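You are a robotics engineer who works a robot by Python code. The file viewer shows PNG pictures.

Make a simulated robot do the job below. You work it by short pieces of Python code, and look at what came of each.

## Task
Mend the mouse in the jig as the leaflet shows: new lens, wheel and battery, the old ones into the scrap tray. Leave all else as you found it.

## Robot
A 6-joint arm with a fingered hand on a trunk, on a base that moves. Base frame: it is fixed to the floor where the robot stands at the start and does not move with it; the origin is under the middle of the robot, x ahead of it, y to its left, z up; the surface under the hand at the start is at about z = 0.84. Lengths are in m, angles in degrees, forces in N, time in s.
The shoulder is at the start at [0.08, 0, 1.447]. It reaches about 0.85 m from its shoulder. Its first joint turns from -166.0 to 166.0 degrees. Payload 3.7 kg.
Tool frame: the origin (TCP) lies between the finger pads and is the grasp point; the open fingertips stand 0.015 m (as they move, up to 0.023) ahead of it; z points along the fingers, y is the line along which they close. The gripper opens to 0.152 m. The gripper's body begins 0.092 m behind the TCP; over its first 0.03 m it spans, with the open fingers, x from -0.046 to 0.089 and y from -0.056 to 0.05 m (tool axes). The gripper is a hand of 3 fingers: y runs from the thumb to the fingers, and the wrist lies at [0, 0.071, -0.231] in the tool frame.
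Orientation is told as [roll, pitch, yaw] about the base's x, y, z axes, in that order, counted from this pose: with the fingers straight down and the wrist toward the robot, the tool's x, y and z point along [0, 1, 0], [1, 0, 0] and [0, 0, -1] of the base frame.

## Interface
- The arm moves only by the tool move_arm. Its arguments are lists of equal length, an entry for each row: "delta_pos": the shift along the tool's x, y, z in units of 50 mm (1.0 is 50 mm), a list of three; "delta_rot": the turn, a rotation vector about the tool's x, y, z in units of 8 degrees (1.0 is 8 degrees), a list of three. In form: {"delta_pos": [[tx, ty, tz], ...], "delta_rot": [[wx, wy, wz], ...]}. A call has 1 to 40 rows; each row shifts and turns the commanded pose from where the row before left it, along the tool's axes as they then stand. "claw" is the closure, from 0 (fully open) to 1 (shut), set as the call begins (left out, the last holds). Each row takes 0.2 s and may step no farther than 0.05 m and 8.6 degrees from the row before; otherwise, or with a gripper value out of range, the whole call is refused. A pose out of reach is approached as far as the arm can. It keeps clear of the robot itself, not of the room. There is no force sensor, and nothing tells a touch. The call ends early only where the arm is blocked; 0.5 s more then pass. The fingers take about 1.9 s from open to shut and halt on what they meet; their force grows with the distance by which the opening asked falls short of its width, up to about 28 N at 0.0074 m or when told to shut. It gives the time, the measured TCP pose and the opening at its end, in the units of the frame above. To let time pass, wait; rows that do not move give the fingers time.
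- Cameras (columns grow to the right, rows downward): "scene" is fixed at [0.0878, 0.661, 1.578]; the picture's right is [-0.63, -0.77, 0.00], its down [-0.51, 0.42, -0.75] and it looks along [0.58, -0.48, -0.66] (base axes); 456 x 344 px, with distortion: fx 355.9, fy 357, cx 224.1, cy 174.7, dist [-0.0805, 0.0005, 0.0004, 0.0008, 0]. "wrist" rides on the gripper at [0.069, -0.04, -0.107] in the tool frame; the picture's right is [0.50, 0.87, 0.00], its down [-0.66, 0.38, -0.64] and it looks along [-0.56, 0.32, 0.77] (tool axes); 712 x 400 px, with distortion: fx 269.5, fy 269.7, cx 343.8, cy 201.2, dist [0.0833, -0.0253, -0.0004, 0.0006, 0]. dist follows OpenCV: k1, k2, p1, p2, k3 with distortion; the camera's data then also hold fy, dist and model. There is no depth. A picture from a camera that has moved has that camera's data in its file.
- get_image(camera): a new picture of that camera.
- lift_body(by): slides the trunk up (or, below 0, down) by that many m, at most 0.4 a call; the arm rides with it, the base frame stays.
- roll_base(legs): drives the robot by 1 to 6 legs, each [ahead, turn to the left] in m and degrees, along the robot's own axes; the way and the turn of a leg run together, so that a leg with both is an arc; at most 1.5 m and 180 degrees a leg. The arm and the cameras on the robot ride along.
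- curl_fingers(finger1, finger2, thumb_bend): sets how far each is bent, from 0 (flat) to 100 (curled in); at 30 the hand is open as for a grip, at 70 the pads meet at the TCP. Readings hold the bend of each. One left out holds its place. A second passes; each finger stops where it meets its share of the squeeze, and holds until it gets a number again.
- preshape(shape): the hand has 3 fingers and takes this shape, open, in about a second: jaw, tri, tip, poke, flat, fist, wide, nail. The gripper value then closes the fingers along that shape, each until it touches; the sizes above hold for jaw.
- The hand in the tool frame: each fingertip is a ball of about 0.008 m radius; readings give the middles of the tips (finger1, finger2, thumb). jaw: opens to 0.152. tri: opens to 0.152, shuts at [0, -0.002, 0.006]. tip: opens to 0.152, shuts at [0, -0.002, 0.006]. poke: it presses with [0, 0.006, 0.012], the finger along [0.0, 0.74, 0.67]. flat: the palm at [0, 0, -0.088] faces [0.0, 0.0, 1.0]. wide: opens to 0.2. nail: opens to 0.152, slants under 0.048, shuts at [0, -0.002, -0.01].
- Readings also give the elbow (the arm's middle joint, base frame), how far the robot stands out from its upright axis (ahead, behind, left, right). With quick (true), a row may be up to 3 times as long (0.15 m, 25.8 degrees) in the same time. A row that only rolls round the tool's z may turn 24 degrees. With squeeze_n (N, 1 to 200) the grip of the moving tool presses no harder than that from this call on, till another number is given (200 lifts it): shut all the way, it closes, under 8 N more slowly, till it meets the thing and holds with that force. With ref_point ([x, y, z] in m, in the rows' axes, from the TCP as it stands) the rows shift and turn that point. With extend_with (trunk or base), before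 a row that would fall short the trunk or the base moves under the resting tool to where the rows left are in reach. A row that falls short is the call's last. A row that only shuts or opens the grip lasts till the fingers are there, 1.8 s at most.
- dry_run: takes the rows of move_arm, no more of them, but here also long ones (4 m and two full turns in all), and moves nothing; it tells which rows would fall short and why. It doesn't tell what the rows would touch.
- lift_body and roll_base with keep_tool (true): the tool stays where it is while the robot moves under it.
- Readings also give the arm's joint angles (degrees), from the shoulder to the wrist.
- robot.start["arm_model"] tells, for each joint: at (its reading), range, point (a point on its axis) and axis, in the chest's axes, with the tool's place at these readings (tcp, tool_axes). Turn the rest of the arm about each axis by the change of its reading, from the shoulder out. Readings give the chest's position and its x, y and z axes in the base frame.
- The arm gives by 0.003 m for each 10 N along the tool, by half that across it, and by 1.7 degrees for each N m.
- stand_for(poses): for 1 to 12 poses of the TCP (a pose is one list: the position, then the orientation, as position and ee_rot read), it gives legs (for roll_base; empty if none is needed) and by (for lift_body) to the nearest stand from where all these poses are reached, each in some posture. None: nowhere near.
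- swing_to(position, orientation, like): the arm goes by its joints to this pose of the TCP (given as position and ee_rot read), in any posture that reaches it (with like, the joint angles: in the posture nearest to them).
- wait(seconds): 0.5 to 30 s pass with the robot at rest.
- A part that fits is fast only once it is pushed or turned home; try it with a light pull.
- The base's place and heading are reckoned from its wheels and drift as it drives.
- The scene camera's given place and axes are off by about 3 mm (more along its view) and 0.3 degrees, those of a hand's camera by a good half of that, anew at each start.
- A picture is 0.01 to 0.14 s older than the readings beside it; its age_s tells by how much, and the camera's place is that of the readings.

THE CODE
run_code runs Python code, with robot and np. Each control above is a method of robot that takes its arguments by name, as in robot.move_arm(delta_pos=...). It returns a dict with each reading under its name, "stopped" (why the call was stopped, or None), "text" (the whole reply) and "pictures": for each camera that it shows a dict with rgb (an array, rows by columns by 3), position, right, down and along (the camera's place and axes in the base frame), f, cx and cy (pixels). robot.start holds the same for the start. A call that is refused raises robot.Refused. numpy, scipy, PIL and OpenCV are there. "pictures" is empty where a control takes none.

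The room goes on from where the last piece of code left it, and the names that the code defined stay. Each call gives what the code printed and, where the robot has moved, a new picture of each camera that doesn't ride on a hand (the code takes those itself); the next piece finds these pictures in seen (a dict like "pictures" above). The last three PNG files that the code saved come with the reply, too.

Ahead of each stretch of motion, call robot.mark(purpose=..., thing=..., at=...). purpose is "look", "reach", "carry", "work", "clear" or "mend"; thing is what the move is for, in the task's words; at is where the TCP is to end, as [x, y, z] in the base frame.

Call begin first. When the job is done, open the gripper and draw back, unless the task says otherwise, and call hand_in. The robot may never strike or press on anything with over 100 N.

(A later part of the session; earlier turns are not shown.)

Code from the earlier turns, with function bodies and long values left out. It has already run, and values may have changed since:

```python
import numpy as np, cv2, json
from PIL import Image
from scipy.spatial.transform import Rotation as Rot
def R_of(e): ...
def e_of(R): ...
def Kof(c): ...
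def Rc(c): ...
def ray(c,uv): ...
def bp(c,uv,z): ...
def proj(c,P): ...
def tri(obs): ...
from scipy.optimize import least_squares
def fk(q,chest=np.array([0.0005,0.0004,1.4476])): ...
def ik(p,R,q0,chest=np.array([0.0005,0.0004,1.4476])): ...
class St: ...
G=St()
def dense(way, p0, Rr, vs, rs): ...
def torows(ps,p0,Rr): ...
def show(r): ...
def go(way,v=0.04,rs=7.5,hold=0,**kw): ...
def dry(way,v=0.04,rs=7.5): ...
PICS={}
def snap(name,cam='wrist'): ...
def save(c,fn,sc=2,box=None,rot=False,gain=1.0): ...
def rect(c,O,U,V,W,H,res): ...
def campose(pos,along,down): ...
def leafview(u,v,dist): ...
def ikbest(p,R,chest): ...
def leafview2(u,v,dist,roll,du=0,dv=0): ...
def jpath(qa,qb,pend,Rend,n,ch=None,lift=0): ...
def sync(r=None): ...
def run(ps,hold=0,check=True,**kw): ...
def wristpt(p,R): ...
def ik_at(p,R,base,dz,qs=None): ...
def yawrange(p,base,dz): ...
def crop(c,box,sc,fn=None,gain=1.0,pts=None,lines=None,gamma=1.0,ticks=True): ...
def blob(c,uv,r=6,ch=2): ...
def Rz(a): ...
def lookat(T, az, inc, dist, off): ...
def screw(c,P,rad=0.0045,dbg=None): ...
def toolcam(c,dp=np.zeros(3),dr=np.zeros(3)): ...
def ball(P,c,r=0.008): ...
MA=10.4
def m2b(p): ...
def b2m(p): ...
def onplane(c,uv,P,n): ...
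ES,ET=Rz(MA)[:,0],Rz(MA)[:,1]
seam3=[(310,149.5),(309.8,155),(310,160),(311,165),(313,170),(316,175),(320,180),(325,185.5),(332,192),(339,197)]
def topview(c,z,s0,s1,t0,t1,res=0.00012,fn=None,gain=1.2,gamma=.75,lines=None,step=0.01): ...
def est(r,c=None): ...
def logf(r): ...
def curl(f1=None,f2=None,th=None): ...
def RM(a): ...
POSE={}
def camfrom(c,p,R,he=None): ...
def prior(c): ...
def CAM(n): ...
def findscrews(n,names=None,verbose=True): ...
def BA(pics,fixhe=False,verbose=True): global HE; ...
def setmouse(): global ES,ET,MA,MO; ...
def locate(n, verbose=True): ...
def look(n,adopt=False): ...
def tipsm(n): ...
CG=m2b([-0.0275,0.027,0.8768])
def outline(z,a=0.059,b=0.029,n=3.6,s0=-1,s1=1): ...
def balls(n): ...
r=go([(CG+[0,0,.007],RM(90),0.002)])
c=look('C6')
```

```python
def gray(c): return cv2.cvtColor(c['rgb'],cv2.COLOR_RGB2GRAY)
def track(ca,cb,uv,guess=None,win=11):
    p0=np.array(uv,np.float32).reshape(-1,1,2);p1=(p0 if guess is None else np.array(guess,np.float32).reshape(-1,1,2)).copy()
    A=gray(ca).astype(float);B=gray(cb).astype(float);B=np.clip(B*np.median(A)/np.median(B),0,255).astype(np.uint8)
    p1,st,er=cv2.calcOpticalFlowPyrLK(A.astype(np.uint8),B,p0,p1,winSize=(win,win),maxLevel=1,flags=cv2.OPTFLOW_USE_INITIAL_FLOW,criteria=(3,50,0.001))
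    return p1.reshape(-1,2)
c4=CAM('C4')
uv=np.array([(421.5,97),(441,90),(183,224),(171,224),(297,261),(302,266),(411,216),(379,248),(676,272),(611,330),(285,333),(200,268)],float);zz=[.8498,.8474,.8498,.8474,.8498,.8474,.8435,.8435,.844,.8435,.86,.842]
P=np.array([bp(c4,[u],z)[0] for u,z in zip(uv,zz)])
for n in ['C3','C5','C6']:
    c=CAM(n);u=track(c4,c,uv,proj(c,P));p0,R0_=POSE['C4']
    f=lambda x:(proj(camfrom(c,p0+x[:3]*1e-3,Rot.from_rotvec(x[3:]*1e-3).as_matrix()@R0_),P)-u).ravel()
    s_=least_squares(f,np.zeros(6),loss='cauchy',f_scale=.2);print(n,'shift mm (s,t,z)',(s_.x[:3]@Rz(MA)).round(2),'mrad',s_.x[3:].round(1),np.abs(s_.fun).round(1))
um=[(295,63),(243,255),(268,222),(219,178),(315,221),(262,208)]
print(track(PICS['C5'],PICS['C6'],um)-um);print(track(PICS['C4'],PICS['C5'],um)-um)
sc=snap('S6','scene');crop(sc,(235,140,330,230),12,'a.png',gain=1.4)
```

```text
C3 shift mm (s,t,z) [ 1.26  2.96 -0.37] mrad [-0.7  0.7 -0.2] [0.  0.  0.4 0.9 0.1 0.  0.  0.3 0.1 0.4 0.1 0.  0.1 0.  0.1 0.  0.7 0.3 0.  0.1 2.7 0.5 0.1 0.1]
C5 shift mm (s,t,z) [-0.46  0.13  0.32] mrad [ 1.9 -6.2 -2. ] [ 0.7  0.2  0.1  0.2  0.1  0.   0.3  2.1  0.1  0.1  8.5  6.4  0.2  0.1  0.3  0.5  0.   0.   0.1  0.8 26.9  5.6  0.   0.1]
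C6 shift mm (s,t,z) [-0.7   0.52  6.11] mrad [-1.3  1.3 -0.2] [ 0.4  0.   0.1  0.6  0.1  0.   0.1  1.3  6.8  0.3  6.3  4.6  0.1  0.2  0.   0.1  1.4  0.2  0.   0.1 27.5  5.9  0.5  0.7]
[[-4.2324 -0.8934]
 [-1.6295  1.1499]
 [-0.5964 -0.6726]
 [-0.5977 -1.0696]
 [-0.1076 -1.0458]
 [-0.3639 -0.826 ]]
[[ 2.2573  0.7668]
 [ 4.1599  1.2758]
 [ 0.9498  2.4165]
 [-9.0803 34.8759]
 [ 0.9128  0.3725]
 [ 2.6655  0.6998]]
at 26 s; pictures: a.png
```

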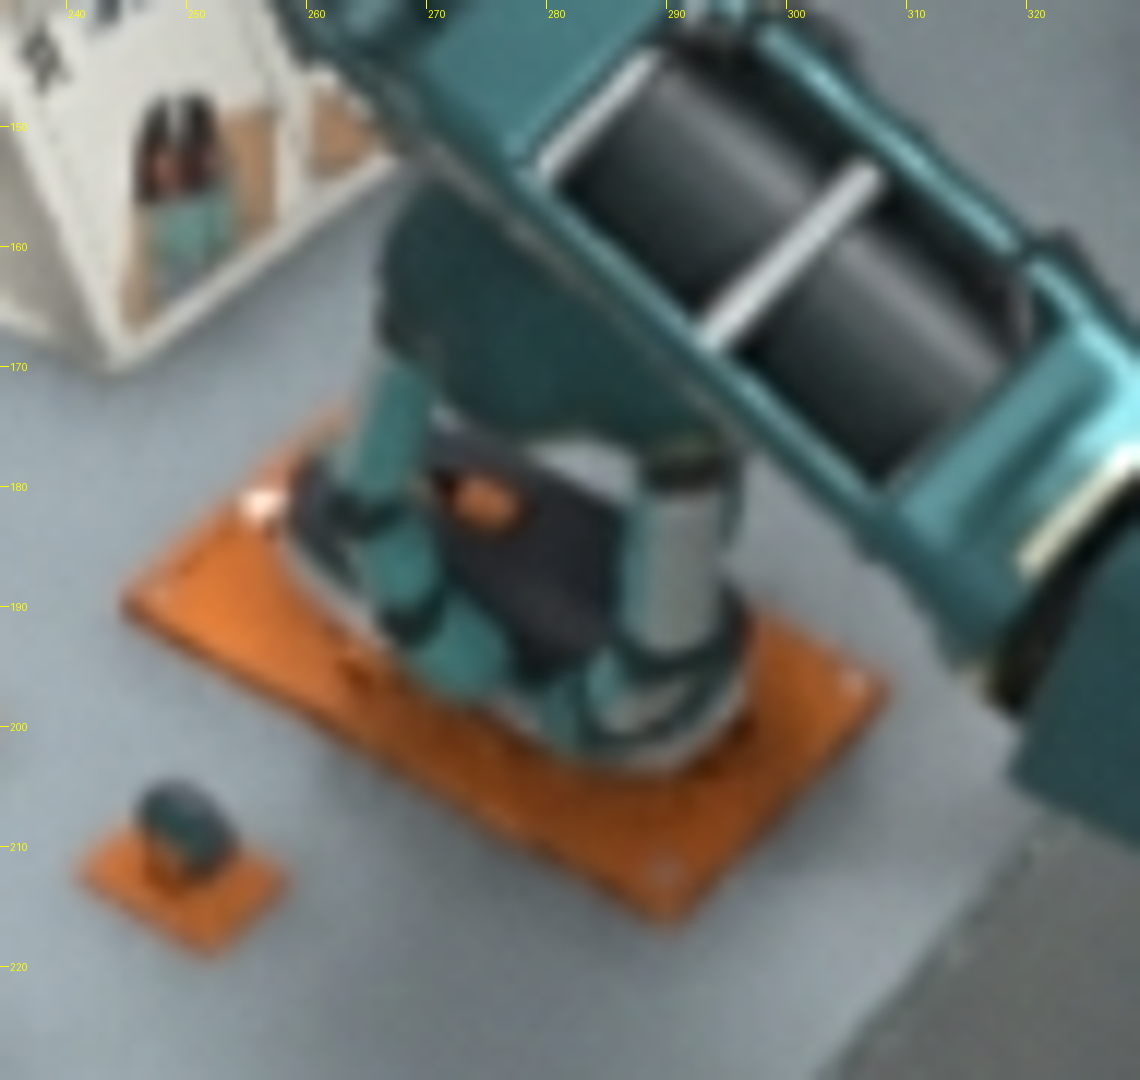

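```python
robot.mark(purpose='mend',thing='mouse',at=(CG-0.0013*ET).tolist())
r=go([(CG-0.0013*ET+[0,0,.003],RM(90),0.003),(CG-0.0013*ET+[0,0,-.003],RM(90),0.002)]);logf(r)
c=look('C7');print(tipsm('C7'))
crop(CAM('C7'),(160,30,450,280),5,'a.png',gain=1.5,gamma=.8,lines=[m2b(outline(0.867))])
```

```text
t 27.2 pos [0.5378, 0.088, 0.8762] rot [0.1, 0.4, 100.5] w 0.0515 q [53.7, 4.6, 0.0, 92.2, -39.0, -86.5, -105.0] chest 1.4472 stopped None
  err mm [0.9 0.2 2.4] deg [-0.41  0.03  0.2 ] tips [[0.0127, 0.0069, 0.0061], [-0.015, 0.009, 0.008], [0.0001, -0.0586, 0.0054]] bend [67.0, 65.0, 45.0]
[(67.0, np.float64(0.0145), 0.0061), (65.0, np.float64(0.0175), 0.008), (45.0, np.float64(0.0586), 0.0054)]
C7 {'jRL': array([-0.8, -1.4])}
 located C7 corr [ 0.1  0.6  0.2  0.2  0.1 -0.3] cost 1.4 mouse frame [-0.0267  0.0254  0.8766] rot [ 0.05  0.31 90.14] off G [ 0.8 -0.1  2.8]
[[-0.0395  0.0323  0.8705]
 [-0.0118  0.0344  0.8685]
 [-0.0267 -0.0332  0.8715]]
at 27 s; pictures: scene, a.png
```

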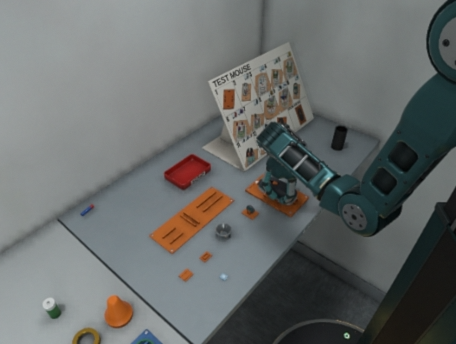

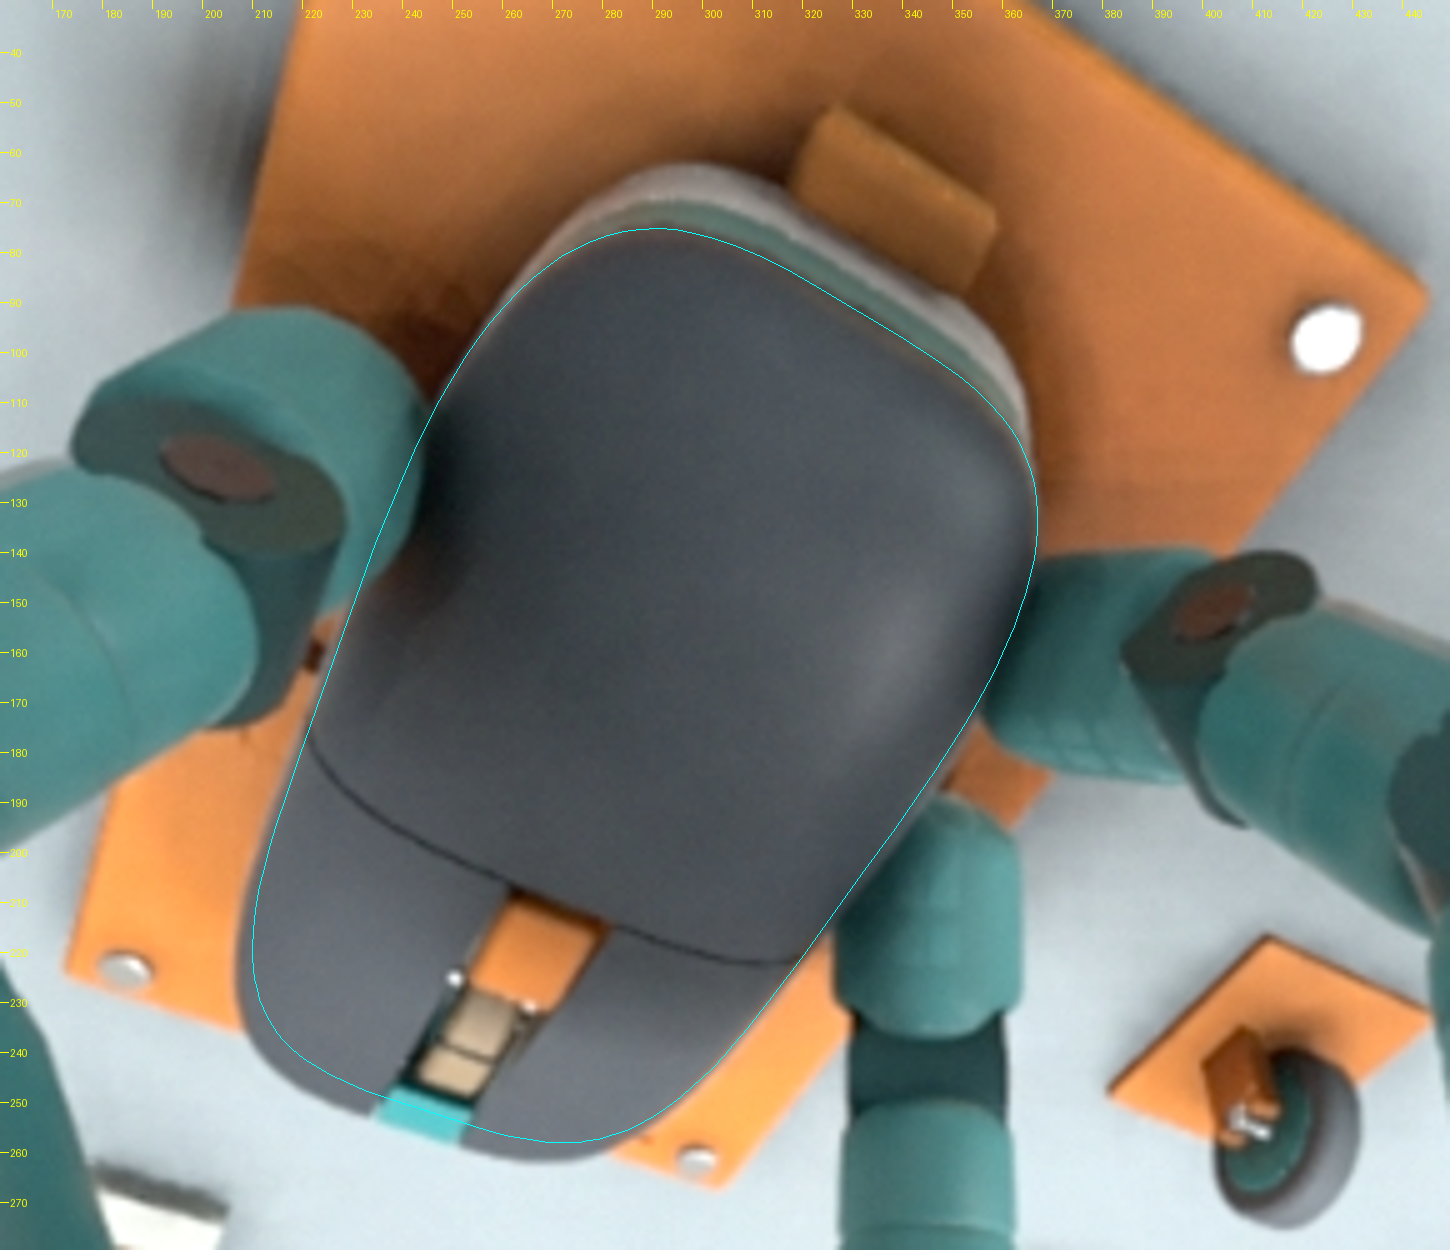

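```python
c4=CAM('C4');m3=CAM('M3');m2=CAM('M2')
seam4=[(218.6,175),(219.6,179),(222,184),(226,188.5),(232,193),(240,197.5),(250,202),(260,206),(282,214),(295,218.5),(305,221.3),(312,221.7),(317,220.5)]
for s0 in [0.0005,0.0015]:
    print(s0);print((b2m(onplane(c4,seam4,m2b([s0,0,0]),ES))[:,1:]*1000-[0,867]).round(1).T);print((b2m(onplane(m3,seam3,m2b([s0,0,0]),ES))[:,1:]*1000-[0,867]).round(1).T)
print(b2m(onplane(m3,[(310,149.5),(310,139.5),(330,133.7),(330,144),(360,107.5)],m2b([0,-0.029,0]),ET)))
```

```text
0.0005
[[-28.1 -26.8 -24.8 -22.4 -19.2 -15.2 -10.3  -5.3   5.9  12.9  18.4  22.3  25. ]
 [  5.8   8.2  10.8  12.7  14.1  15.   15.3  15.4  15.   14.6  13.8  12.1   9.8]]
[[-28.5 -28.5 -28.  -26.6 -24.1 -20.4 -15.3  -8.7   1.3  12.3]
 [ -0.1   3.7   7.    9.7  11.9  13.6  14.8  15.9  16.5  16.1]]
0.0015
[[-28.2 -26.9 -24.9 -22.5 -19.2 -15.2 -10.2  -5.3   6.1  13.2  18.7  22.7  25.4]
 [  4.6   7.    9.7  11.6  13.   13.9  14.3  14.4  14.   13.6  12.8  11.1   8.7]]
[[-27.  -27.  -26.5 -25.1 -22.5 -18.8 -13.6  -6.9   3.2  14.3]
 [ -1.3   2.6   5.9   8.7  10.9  12.7  13.9  14.9  15.6  15.1]]
[[ 0.0002 -0.029   0.8672]
 [ 0.0006 -0.029   0.8599]
 [-0.0136 -0.029   0.8599]
 [-0.0137 -0.029   0.8672]
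 [-0.0334 -0.029   0.8478]]
at 27 s; pictures: none, as the robot has not moved
```

```python
def rot(ax,a): return Rot.from_rotvec(np.array(ax)*np.radians(a)).as_matrix()
robot.mark(purpose='mend',thing='mouse cover',at=m2b([-0.0275,0.0255,0.8812]).tolist())
go([(G.p+[0,0,.0025],None)],squeeze_n=10)
curl(62,60.5,41)
CG=m2b([-0.0275,0.0255,0.8816]);CR=rot(ES,1.2)@RM(90)
go([(CG,CR)])
c=look('C8');print(tipsm('C8'))
crop(CAM('C8'),(160,30,450,280),5,'a.png',gain=1.5,gamma=.8,lines=[m2b(outline(0.867))]+balls('C8'))
```

```text
t 27.9 pos [0.5368, 0.0887, 0.8771] rot [0.1, 0.1, 100.5] w 0.0532 q [53.7, 4.5, 0.0, 92.6, -38.8, -86.7, -105.3] chest 1.4476 stopped None
  err mm [-0.1  0.9  0.8] deg [-0.12  0.08  0.2 ] tips [[0.0119, 0.0071, 0.0053], [-0.0142, 0.008, 0.0074], [-0.0004, -0.0611, 0.0059]] bend [68.0, 65.0, 44.0]
t 29.2 pos [0.5363, 0.088, 0.8774] rot [0.1, 0.1, 100.4] w 0.0639 q [53.8, 4.5, 0.0, 92.5, -38.8, -86.7, -105.2] chest 1.4471 stopped None
  err mm [-0.6  0.2  1.1] deg [-0.12  0.08  0.1 ] tips [[0.0202, 0.0113, 0.0047], [-0.0229, 0.0133, 0.0068], [-0.0005, -0.0642, 0.006]] bend [63.0, 60.0, 43.0]
[(63.0, np.float64(0.0231), 0.0047), (60.0, np.float64(0.0265), 0.0068), (43.0, np.float64(0.0642), 0.006)]
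t 29.9 pos [0.5371, 0.0876, 0.8815] rot [0.0, -1.1, 100.3] w 0.0636 q [54.6, 4.6, 0.0, 93.8, -37.5, -87.5, -106.6] chest 1.4471 stopped None
  err mm [ 0.2 -0.  -0.1] deg [-0.1  -0.02  0.  ] tips [[0.0204, 0.0124, 0.0061], [-0.0229, 0.0133, 0.0068], [0.0, -0.0636, 0.0064]] bend [62.0, 60.0, 42.0]
C8 {'jFR': array([-0.5,  0.4]), 'jFL': array([-0.9,  0.1]), 'jRL': array([-1.6,  0.6])}
 located C8 corr [-0.7  0.2  0.2  0.1  0.2 -0.3] cost 2.0 mouse frame [-0.0275  0.0254  0.8813] rot [ 0.01 -1.1  90.05] off G [ 0.  -0.1 -0.3]
[[-0.0479  0.0379  0.8755]
 [-0.0046  0.0389  0.8748]
 [-0.0275 -0.0381  0.8737]]
at 30 s; pictures: scene, a.png
```

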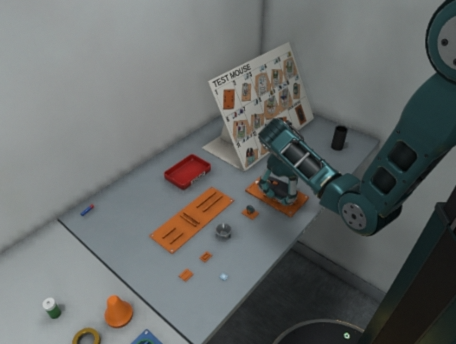

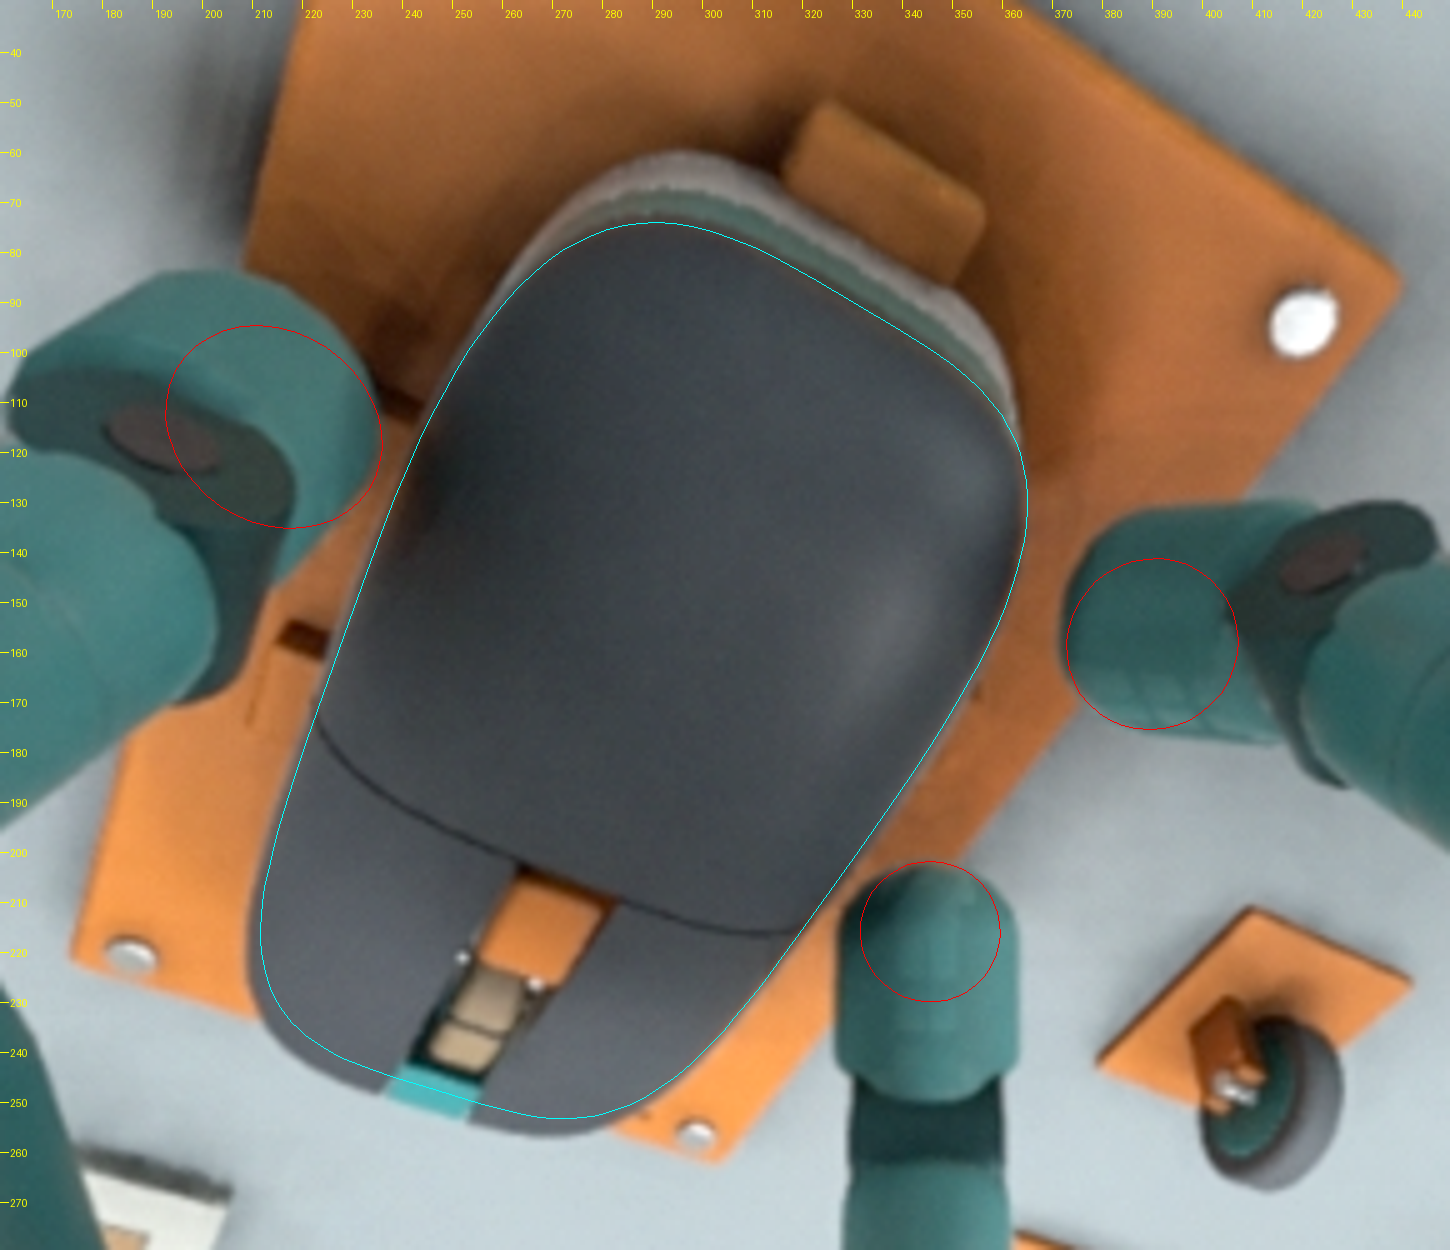

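```python
r=curl(67.3,65,43.5)
c=look('C9');print(tipsm('C9'))
crop(CAM('C9'),(160,30,450,280),5,'a.png',gain=1.5,gamma=.8,lines=[m2b(outline(0.867))]+balls('C9'))
```

```text
t 31.2 pos [0.5373, 0.0876, 0.8815] rot [0.0, -1.1, 100.3] w 0.0535 q [54.6, 4.6, 0.0, 93.7, -37.5, -87.5, -106.6] chest 1.4471 stopped None
  err mm [ 0.4 -0.  -0.1] deg [-0.1  -0.02  0.  ] tips [[0.0132, 0.0073, 0.0071], [-0.0151, 0.0082, 0.0055], [-0.0005, -0.06, 0.0063]] bend [67.0, 66.0, 45.0]
[(67.0, np.float64(0.0151), 0.0071), (66.0, np.float64(0.0172), 0.0055), (45.0, np.float64(0.06), 0.0063)]
C9 {'jFL': array([-1.1,  0.3]), 'jRL': array([-1.6,  0.6])}
 located C9 corr [-0.6  0.4 -0.1  0.1  0.3  0.4] cost 1.8 mouse frame [-0.0273  0.0255  0.8811] rot [ 0.01 -1.11 90.08] off G [ 0.2  0.1 -0.5]
[[-0.0405  0.033   0.8742]
 [-0.0122  0.0339  0.8758]
 [-0.0267 -0.0343  0.8737]]
at 31 s; pictures: scene, a.png
```

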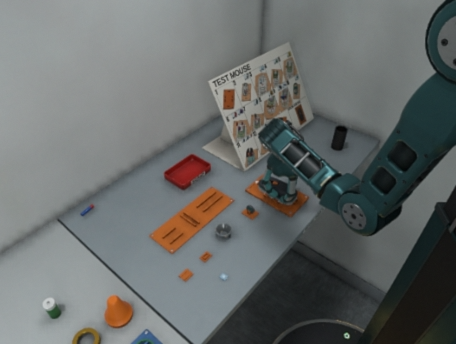

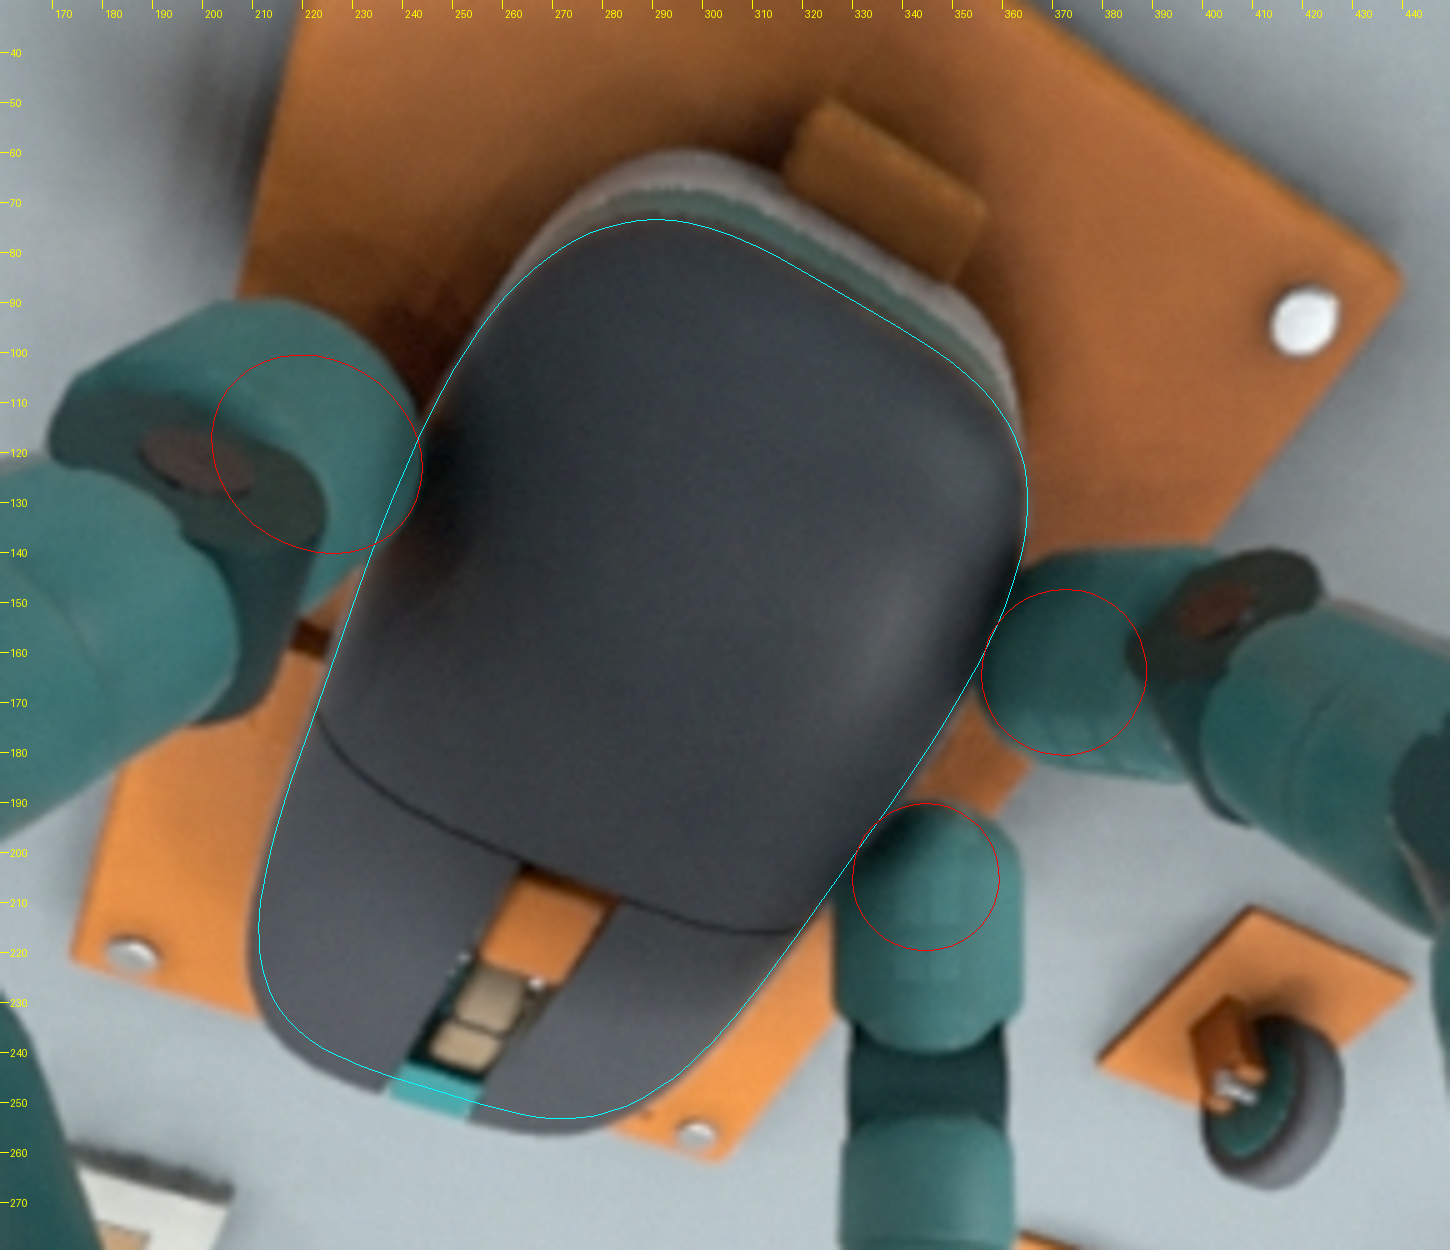

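```python
robot.mark(purpose='work',thing='mouse cover',at=(CG+[0,0,.006]).tolist())
r=go([(CG+[0,0,.006],CR,0.002)]);logf(r)
c=look('C10');print(tipsm('C10'))
crop(CAM('C10'),(160,30,450,280),5,'a.png',gain=1.5,gamma=.8,lines=[m2b(outline(0.867))])
```

```text
t 32.1 pos [0.5374, 0.0871, 0.8875] rot [0.0, -1.2, 100.3] w 0.0527 q [54.6, 4.6, 0.0, 95.0, -37.5, -88.5, -107.4] chest 1.4471 stopped None
  err mm [ 0.5 -0.5 -0.1] deg [0. 0. 0.] tips [[0.012, 0.0072, 0.0065], [-0.0168, 0.0106, 0.0065], [-0.0004, -0.0591, 0.0068]] bend [67.0, 64.0, 44.0]
[(67.0, np.float64(0.014), 0.0065), (64.0, np.float64(0.0199), 0.0065), (44.0, np.float64(0.0591), 0.0068)]
C10 {'jRL': array([-1. , -1.8])}
 located C10 corr [ 0.2  0.9  0.3  0.3  0.1 -0.3] cost 2.6 mouse frame [-0.0274  0.0253  0.8871] rot [-0.   -1.17 90.03] off G [ 0.2 -0.1 -0.5]
[[-0.0394  0.0327  0.8807]
 [-0.0106  0.0361  0.8808]
 [-0.0269 -0.0336  0.879 ]]
at 32 s; pictures: scene, a.png
```

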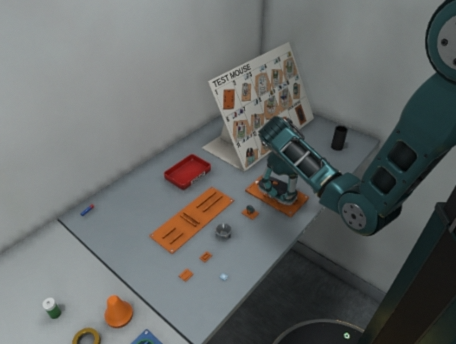

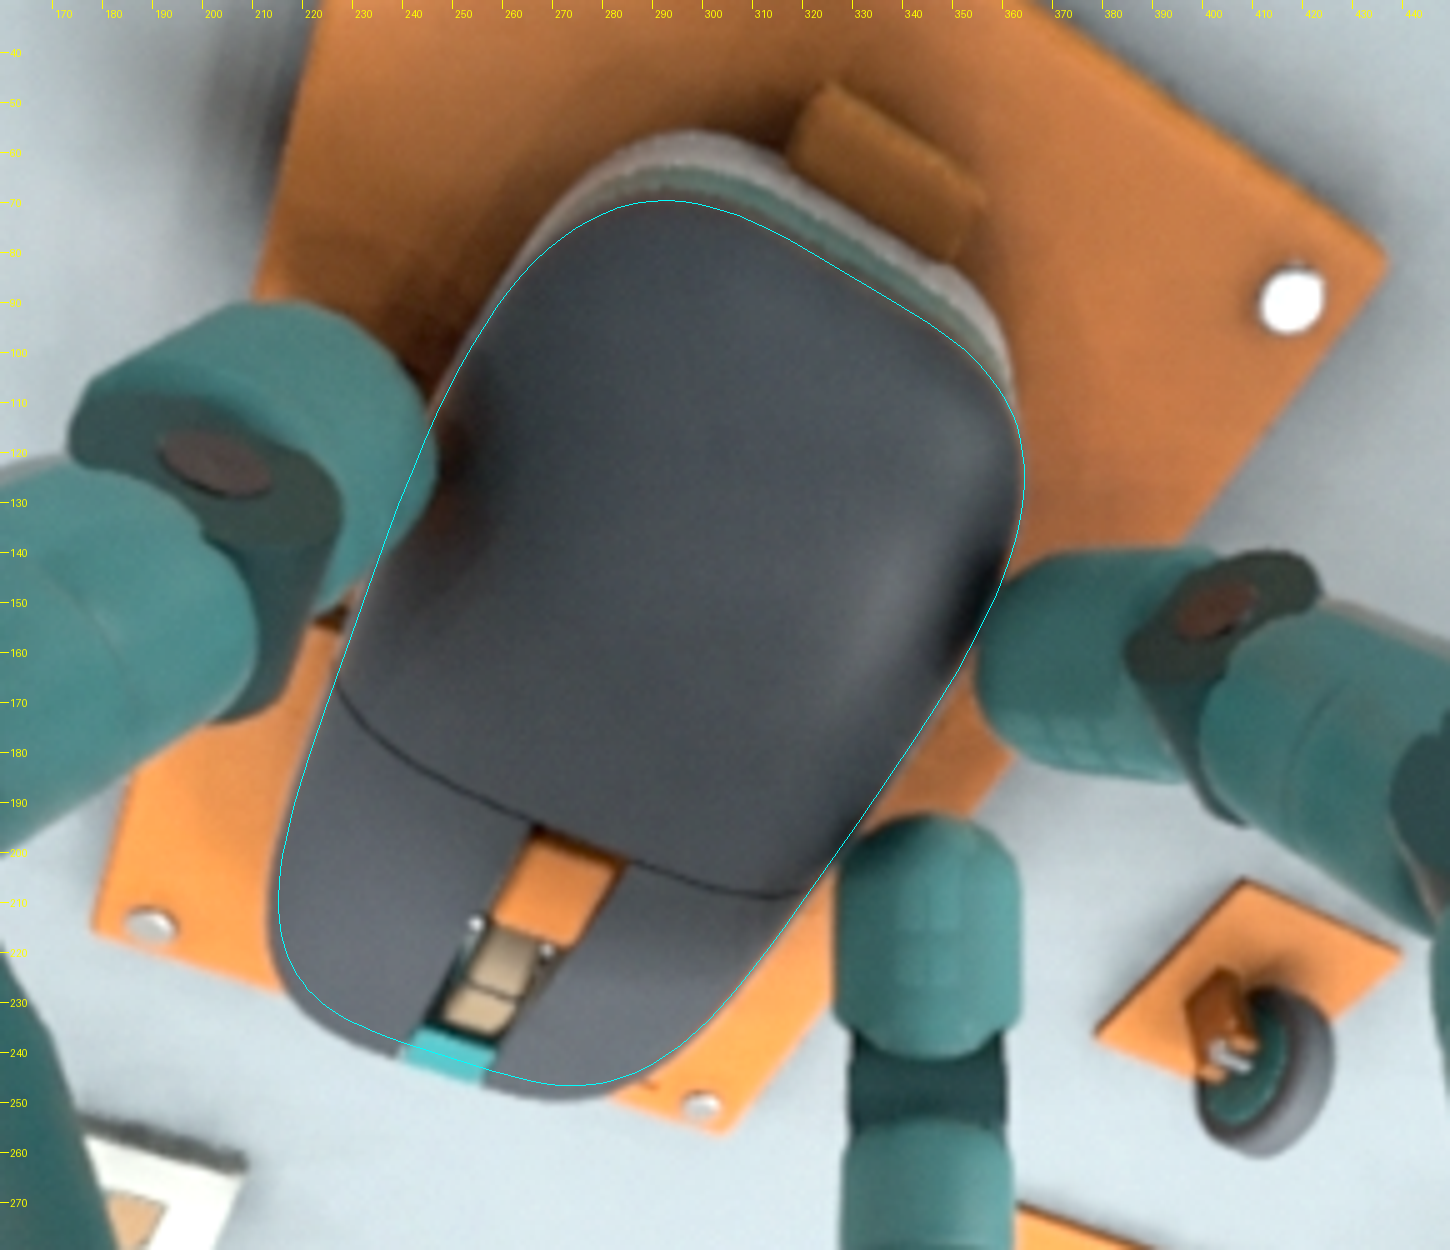

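```python
CG=m2b([-0.0285,0.0248,0.8810]);CR=rot(ES,1.2)@RM(90)
robot.mark(purpose='mend',thing='mouse cover',at=CG.tolist())
curl(63,61,41)
go([(CG,CR,0.004)],squeeze_n=18)
c=look('C11')
r=curl(69.5,67.5,46)
c=look('C12');print(tipsm('C12'))
crop(CAM('C12'),(160,30,450,280),5,'a.png',gain=1.5,gamma=.8,lines=[m2b(outline(0.867))]+balls('C12'))
```

```text
t 33.0 pos [0.5373, 0.0872, 0.8873] rot [0.0, -1.0, 100.4] w 0.0617 q [54.6, 4.6, 0.0, 95.0, -37.5, -88.5, -107.4] chest 1.4471 stopped None
  err mm [ 0.4 -0.4 -0.3] deg [-0.2  -0.04  0.1 ] tips [[0.0182, 0.0113, 0.0062], [-0.021, 0.0116, 0.0062], [0.0, -0.0641, 0.0076]] bend [63.0, 61.0, 42.0]
[(63.0, np.float64(0.0214), 0.0062), (61.0, np.float64(0.024), 0.0062), (42.0, np.float64(0.0641), 0.0076)]
t 33.9 pos [0.5368, 0.0864, 0.8796] rot [0.1, -1.0, 100.4] w 0.0612 q [54.8, 4.5, 0.0, 93.5, -37.5, -87.2, -106.6] chest 1.4471 stopped None
  err mm [ 0.7 -0.4 -1.4] deg [-0.21  0.06  0.11] tips [[0.0195, 0.0111, 0.0047], [-0.0213, 0.012, 0.0065], [0.0008, -0.0634, 0.0065]] bend [63.0, 61.0, 42.0]
C11 {'jRL': array([-1.4,  0. ])}
 located C11 corr [-0.4  0.4  0.1  0.1  0.2 -0.1] cost 1.2 mouse frame [-0.0284  0.0245  0.8797] rot [ 0.03 -1.04 90.08] off G [ 0.1 -0.3 -1.3]
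t 34.9 pos [0.5376, 0.0871, 0.8816] rot [-0.1, -1.0, 100.4] w 0.0503 q [54.9, 4.5, 0.0, 93.8, -37.4, -87.3, -106.8] chest 1.4471 stopped None
  err mm [1.5 0.3 0.6] deg [-0.18 -0.13  0.1 ] tips [[0.0139, 0.0083, 0.0086], [-0.0187, 0.0114, 0.0081], [0.0001, -0.0554, 0.0054]] bend [65.0, 62.0, 45.0]
[(65.0, np.float64(0.0162), 0.0086), (62.0, np.float64(0.0219), 0.0081), (45.0, np.float64(0.0554), 0.0054)]
C12 {'jRL': array([-1.2,  0.4])}
 located C12 corr [-0.5  0.2  0.1  0.1  0.2 -0.1] cost 0.9 mouse frame [-0.0283  0.0243  0.8815] rot [-0.11 -1.06 90.08] off G [ 0.3 -0.5  0.5]
[[-0.0422  0.0327  0.873 ]
 [-0.0096  0.0359  0.8737]
 [-0.0283 -0.031   0.8751]]
at 35 s; pictures: scene, a.png
```

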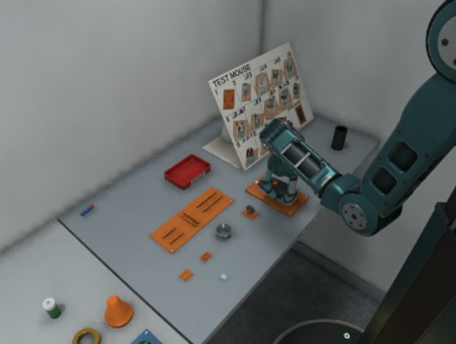

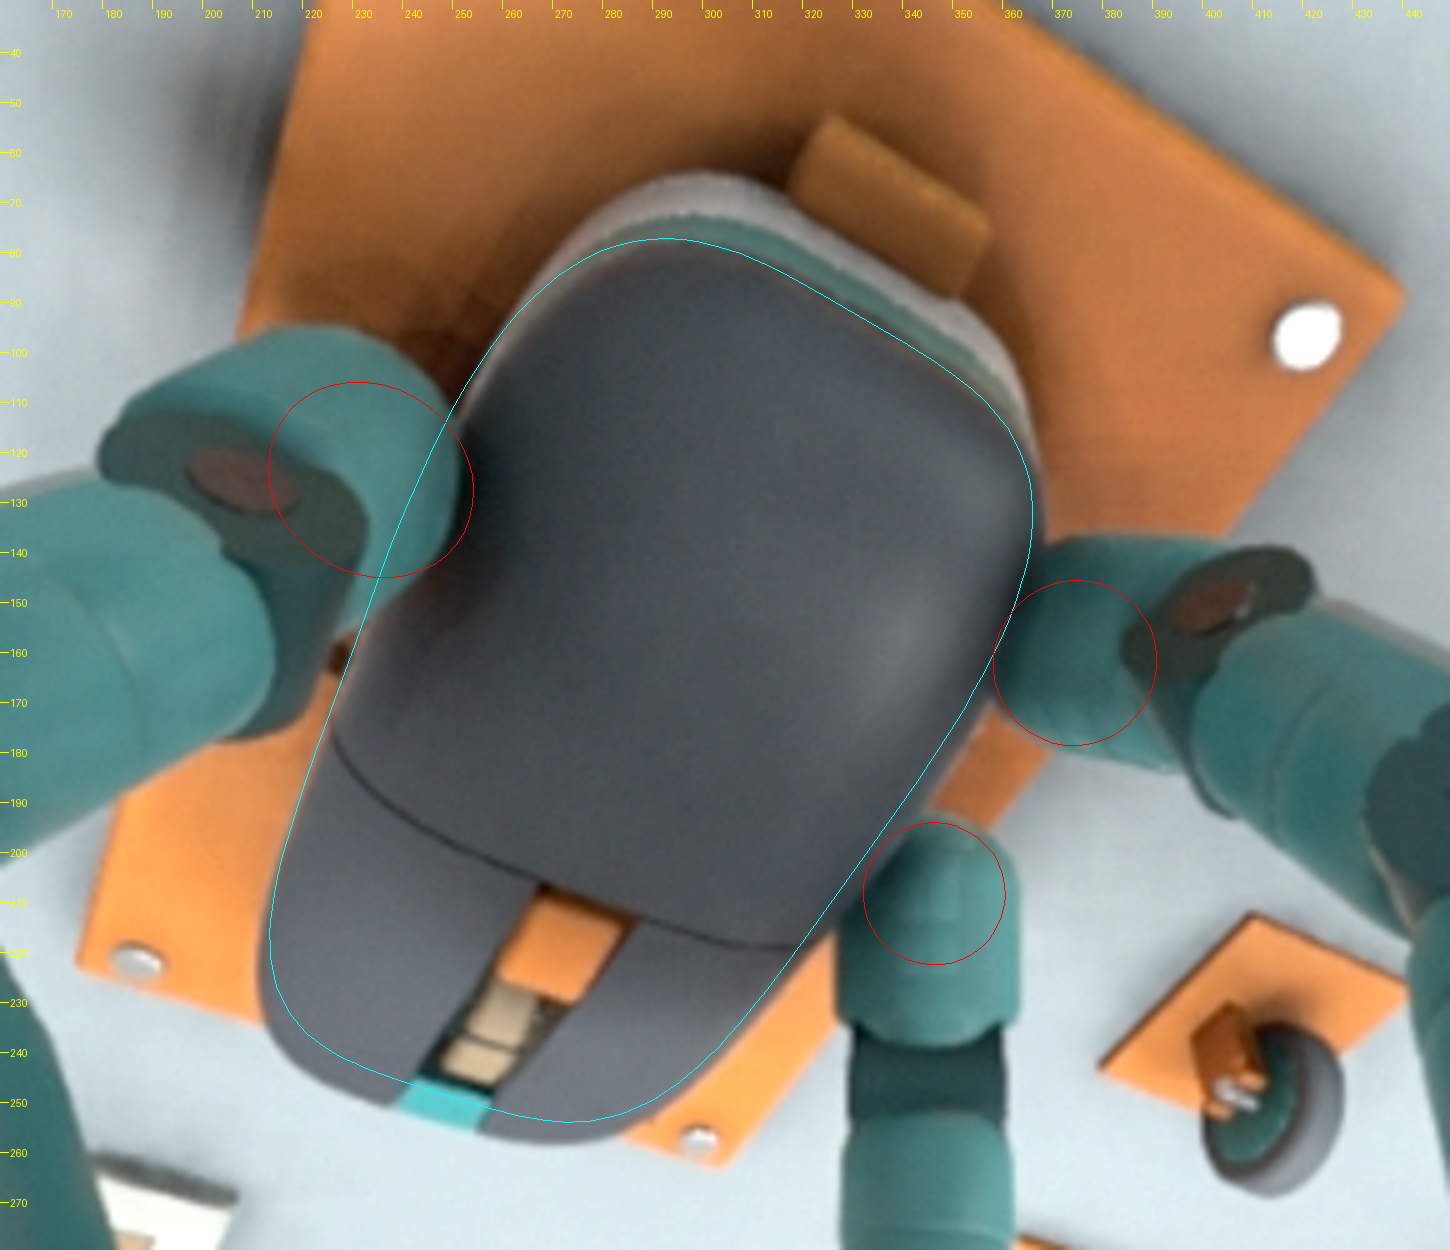

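```python
robot.mark(purpose='work',thing='mouse cover',at=(CG+[0,0,.006]-0.001*ET).tolist())
r=go([(CG+[0,0,.006]-0.001*ET,CR,0.002)]);logf(r)
c=look('C13');print(tipsm('C13'))
crop(CAM('C13'),(160,30,450,280),5,'a.png',gain=1.5,gamma=.8,lines=[m2b(outline(0.867))])
```

```text
t 36.2 pos [0.5368, 0.086, 0.8881] rot [0.0, -1.1, 100.4] w 0.0498 q [55.0, 4.6, 0.0, 94.9, -37.3, -88.2, -107.7] chest 1.4471 stopped None
  err mm [0.5 0.2 1.1] deg [-0.1  -0.02  0.1 ] tips [[0.0139, 0.0083, 0.0086], [-0.019, 0.0112, 0.0099], [-0.0007, -0.0545, 0.006]] bend [65.0, 62.0, 45.0]
[(65.0, np.float64(0.0162), 0.0086), (62.0, np.float64(0.0221), 0.0099), (45.0, np.float64(0.0545), 0.006)]
C13 {'jRL': array([-0.8,  0.5])}
 located C13 corr [-0.4  0.1  0.   0.   0.1 -0. ] cost 0.5 mouse frame [-0.0282  0.0234  0.8868] rot [-0.02 -1.15 90.1 ] off G [ 0.3 -0.3 -0.2]
[[-0.0422  0.0319  0.8784]
 [-0.0093  0.0349  0.8771]
 [-0.0274 -0.0309  0.8797]]
at 36 s; pictures: scene, a.png
```

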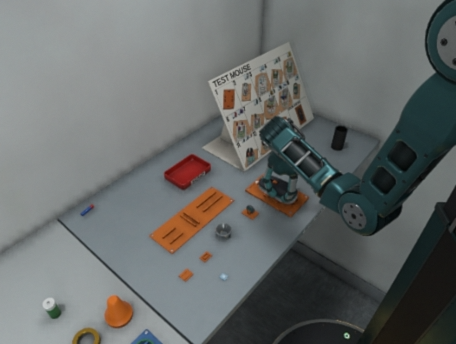

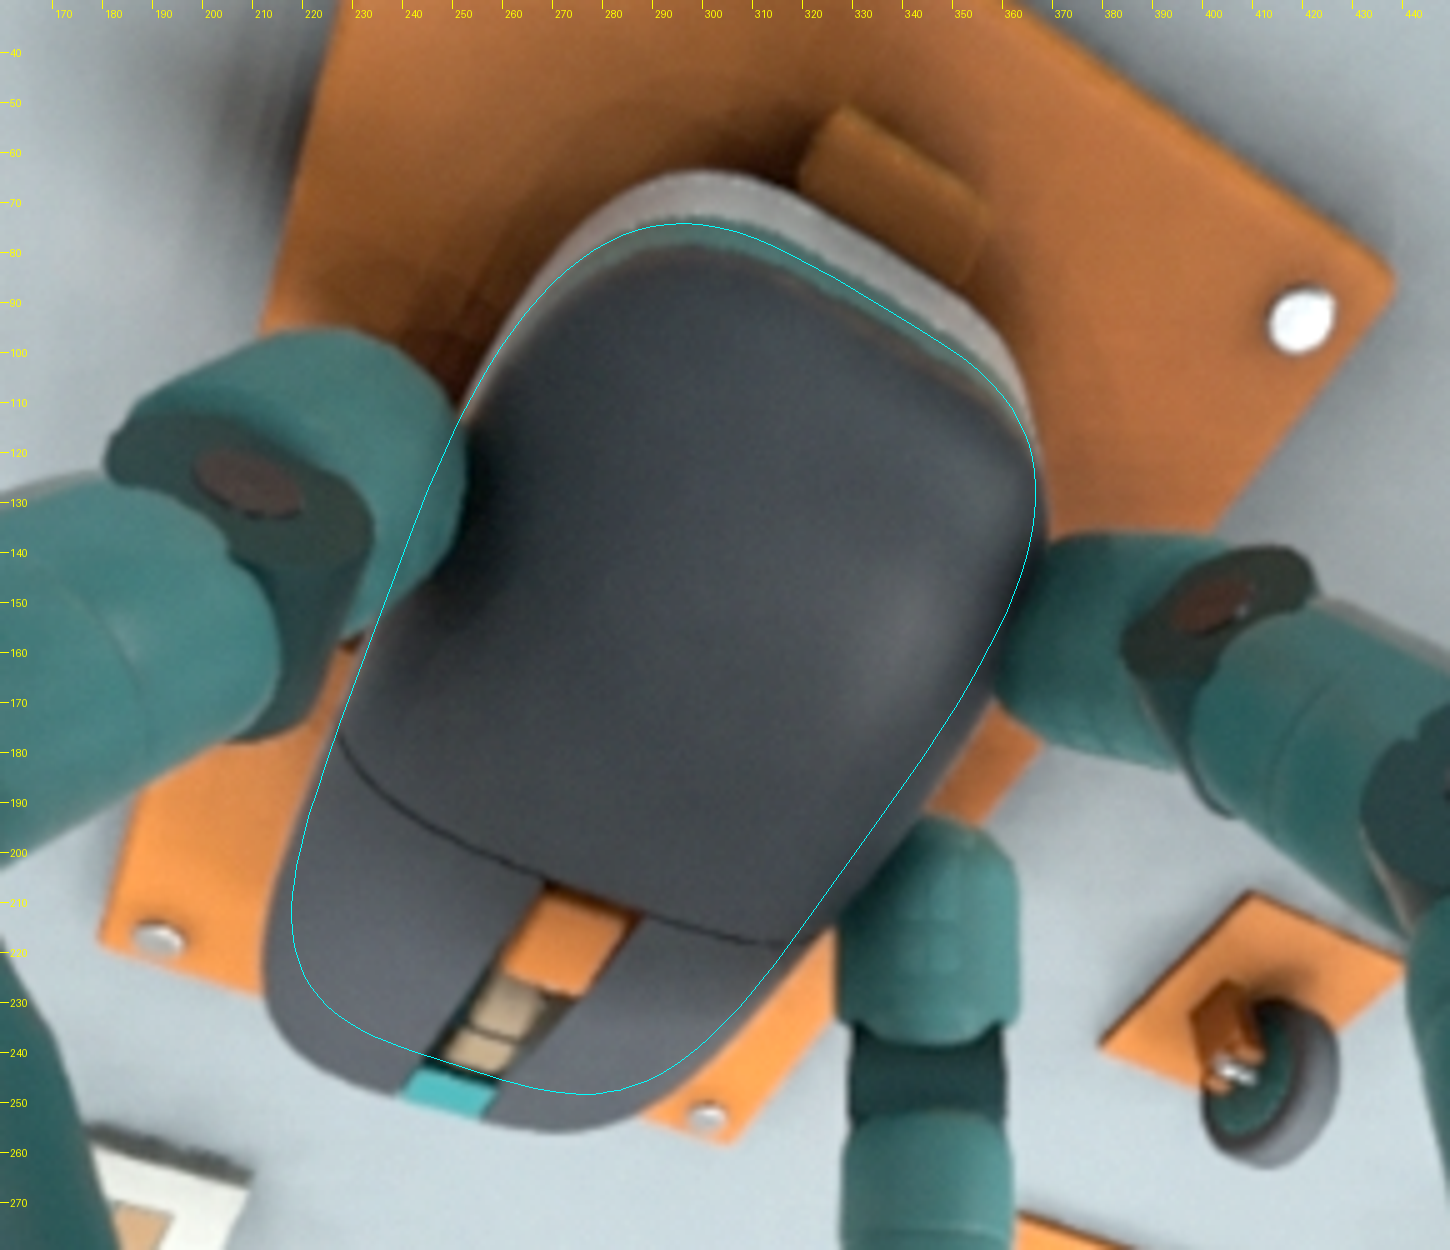

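```python
def patch(n,P,half=0.009,res=0.0001):
    return rect(CAM(n),m2b([P[0]+half,P[1]+half,P[2]]),-ET,-ES,2*half,2*half,res)
def shift(a,b,res=0.0001,mask=None,euclid=False):
    A=cv2.GaussianBlur(a.astype(np.float32).mean(2),(0,0),2);B=cv2.GaussianBlur(b.astype(np.float32).mean(2),(0,0),2)
    W=np.eye(2,3,dtype=np.float32)
    try: cc,W=cv2.findTransformECC(A,B,W,cv2.MOTION_EUCLIDEAN if euclid else cv2.MOTION_TRANSLATION,(3,200,1e-6),mask,1)
    except cv2.error: return None
    h,w_=A.shape;d=W@np.array([w_/2,h/2,1])-[w_/2,h/2]
    return (np.round(-d[1]*res*1e3,2),np.round(-d[0]*res*1e3,2),round(cc,3))+((np.round(-np.degrees(np.arctan2(W[1,0],W[0,0])),2),) if euclid else ())
feat={'dpi':(0.010,0,0.882),'nose':(0.055,0,0.873),'rearblk':(-0.064,0,0.853),'scrFR':(0.0737,-0.0419,0.8498),'scrRL':(-0.0737,0.0419,0.8498),'rearL':(-0.054,0.02,0.86),'rearR':(-0.054,-0.02,0.86)}
for n in ['C3','C5','C7','C8','C9','C10','C11','C12']:
    print(n,{k:tuple(map(float,shift(patch('C4',P),patch(n,P))[:2])) for k,P in feat.items()})
```

```text
C3 {'dpi': (0.36, -0.12), 'nose': (0.5, -0.3), 'rearblk': (-0.01, -0.14), 'scrFR': (0.35, -0.3), 'scrRL': (-0.02, 0.03), 'rearL': (0.11, 0.11), 'rearR': (0.01, -0.05)}
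C5 {'dpi': (0.33, 0.72), 'nose': (0.54, 0.16), 'rearblk': (-0.39, -0.28), 'scrFR': (-0.06, -0.18), 'scrRL': (0.02, -0.01), 'rearL': (-0.6, 0.16), 'rearR': (-0.23, 0.61)}
C7 {'dpi': (0.51, -0.8), 'nose': (0.61, -1.2), 'rearblk': (0.03, -0.54), 'scrFR': (0.12, -0.49), 'scrRL': (-0.03, 0.02), 'rearL': (-0.11, -0.78), 'rearR': (0.1, -0.19)}
C8 {'dpi': (0.27, -0.86), 'nose': (0.28, -0.97), 'rearblk': (-0.17, -0.29), 'scrFR': (0.06, -0.49), 'scrRL': (0.0, 0.03), 'rearL': (-0.42, -1.19), 'rearR': (-0.11, -0.74)}
C9 {'dpi': (-0.0, -0.63), 'nose': (-0.04, -0.8), 'rearblk': (-0.27, -0.62), 'scrFR': (-0.16, -0.2), 'scrRL': (0.0, 0.05), 'rearL': (-0.37, -0.85), 'rearR': (-0.16, -0.45)}
Traceback (most recent call last):
  File "code41", line 13, in <module>
    print(n,{k:tuple(map(float,shift(patch('C4',P),patch(n,P))[:2])) for k,P in feat.items()})
                               ~~~~~~~~~~~~~~~~~~~~~~~~~~~~~~~^^^^
TypeError: 'NoneType' object is not subscriptable
at 36 s; pictures: none, as the robot has not moved
```

```python
def rawshift(a,b,P,h=9):
    uv=proj(CAM(a),m2b(P))[0];ub=proj(CAM(b),m2b(P))[0];x,y=int(round(uv[0])),int(round(uv[1]));xb,yb=int(round(ub[0])),int(round(ub[1]))
    A=PICS[a]['rgb'][y-h:y+h+1,x-h:x+h+1].astype(np.float32).mean(2);B=PICS[b]['rgb'][yb-h-4:yb+h+5,xb-h-4:xb+h+5].astype(np.float32).mean(2)
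    W=np.array([[1,0,4],[0,1,4]],np.float32)
    try: cc,W=cv2.findTransformECC(A,B,W,cv2.MOTION_TRANSLATION,(3,200,1e-6),None,3)
    except cv2.error: return None
    return np.round(np.array([xb-x,yb-y])+W[:,2]-4,2)
for a,b in [('C8','C9'),('C11','C12'),('C4','C5'),('C7','C8'),('C8','C11')]:
    print(a,b,{k:rawshift(a,b,P) for k,P in feat.items()})
ims=[topview(CAM(n),.853,-.075,-.035,-.04,.04,.0001,gain=1.6) for n in ['C4','C8','C11','C12']]
Image.fromarray(np.vstack([np.hstack(ims[:2]),np.hstack(ims[2:])])).save('a.png')
crop(CAM('M3'),(265,95,350,150),18,'b.png',gain=1.6,gamma=.7)
```

```text
C8 C9 {'dpi': array([ 0.17, -0.1 ]), 'nose': array([ 0.1 , -0.12]), 'rearblk': array([-0.29, -1.46]), 'scrFR': array([ 0.14, -0.15]), 'scrRL': array([ 0.28, -0.32]), 'rearL': array([-1.29, -7.05]), 'rearR': array([ 0.64, -0.19])}
C11 C12 {'dpi': array([ 3.63, -0.91]), 'nose': array([ 1.38, -0.45]), 'rearblk': array([-5.03, -4.9 ]), 'scrFR': array([ 0.72, -1.53]), 'scrRL': array([-0.22, -1.32]), 'rearL': None, 'rearR': array([2.32, 1.27])}
C4 C5 {'dpi': array([2.39, 0.19]), 'nose': array([0.95, 0.3 ]), 'rearblk': array([-3.42, -3.72]), 'scrFR': array([ 0.77, -0.6 ]), 'scrRL': array([-0.08,  0.19]), 'rearL': array([ 1.6, -1.3]), 'rearR': array([1.71, 1.57])}
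C7 C8 {'dpi': array([ 1.68, -5.22]), 'nose': array([ 1.71, -4.66]), 'rearblk': array([-12.53,  -6.36]), 'scrFR': array([ 1.09, -2.81]), 'scrRL': array([-4.59, -3.13]), 'rearL': array([-2.89, -4.77]), 'rearR': array([-2.  , -2.08])}
C8 C11 {'dpi': array([0.77, 3.68]), 'nose': array([0.66, 3.2 ]), 'rearblk': array([-4.46,  0.76]), 'scrFR': array([0.69, 3.09]), 'scrRL': array([0.97, 3.82]), 'rearL': array([0.94, 2.67]), 'rearR': array([0.97, 3.95])}
at 36 s; pictures: a.png, b.png
```

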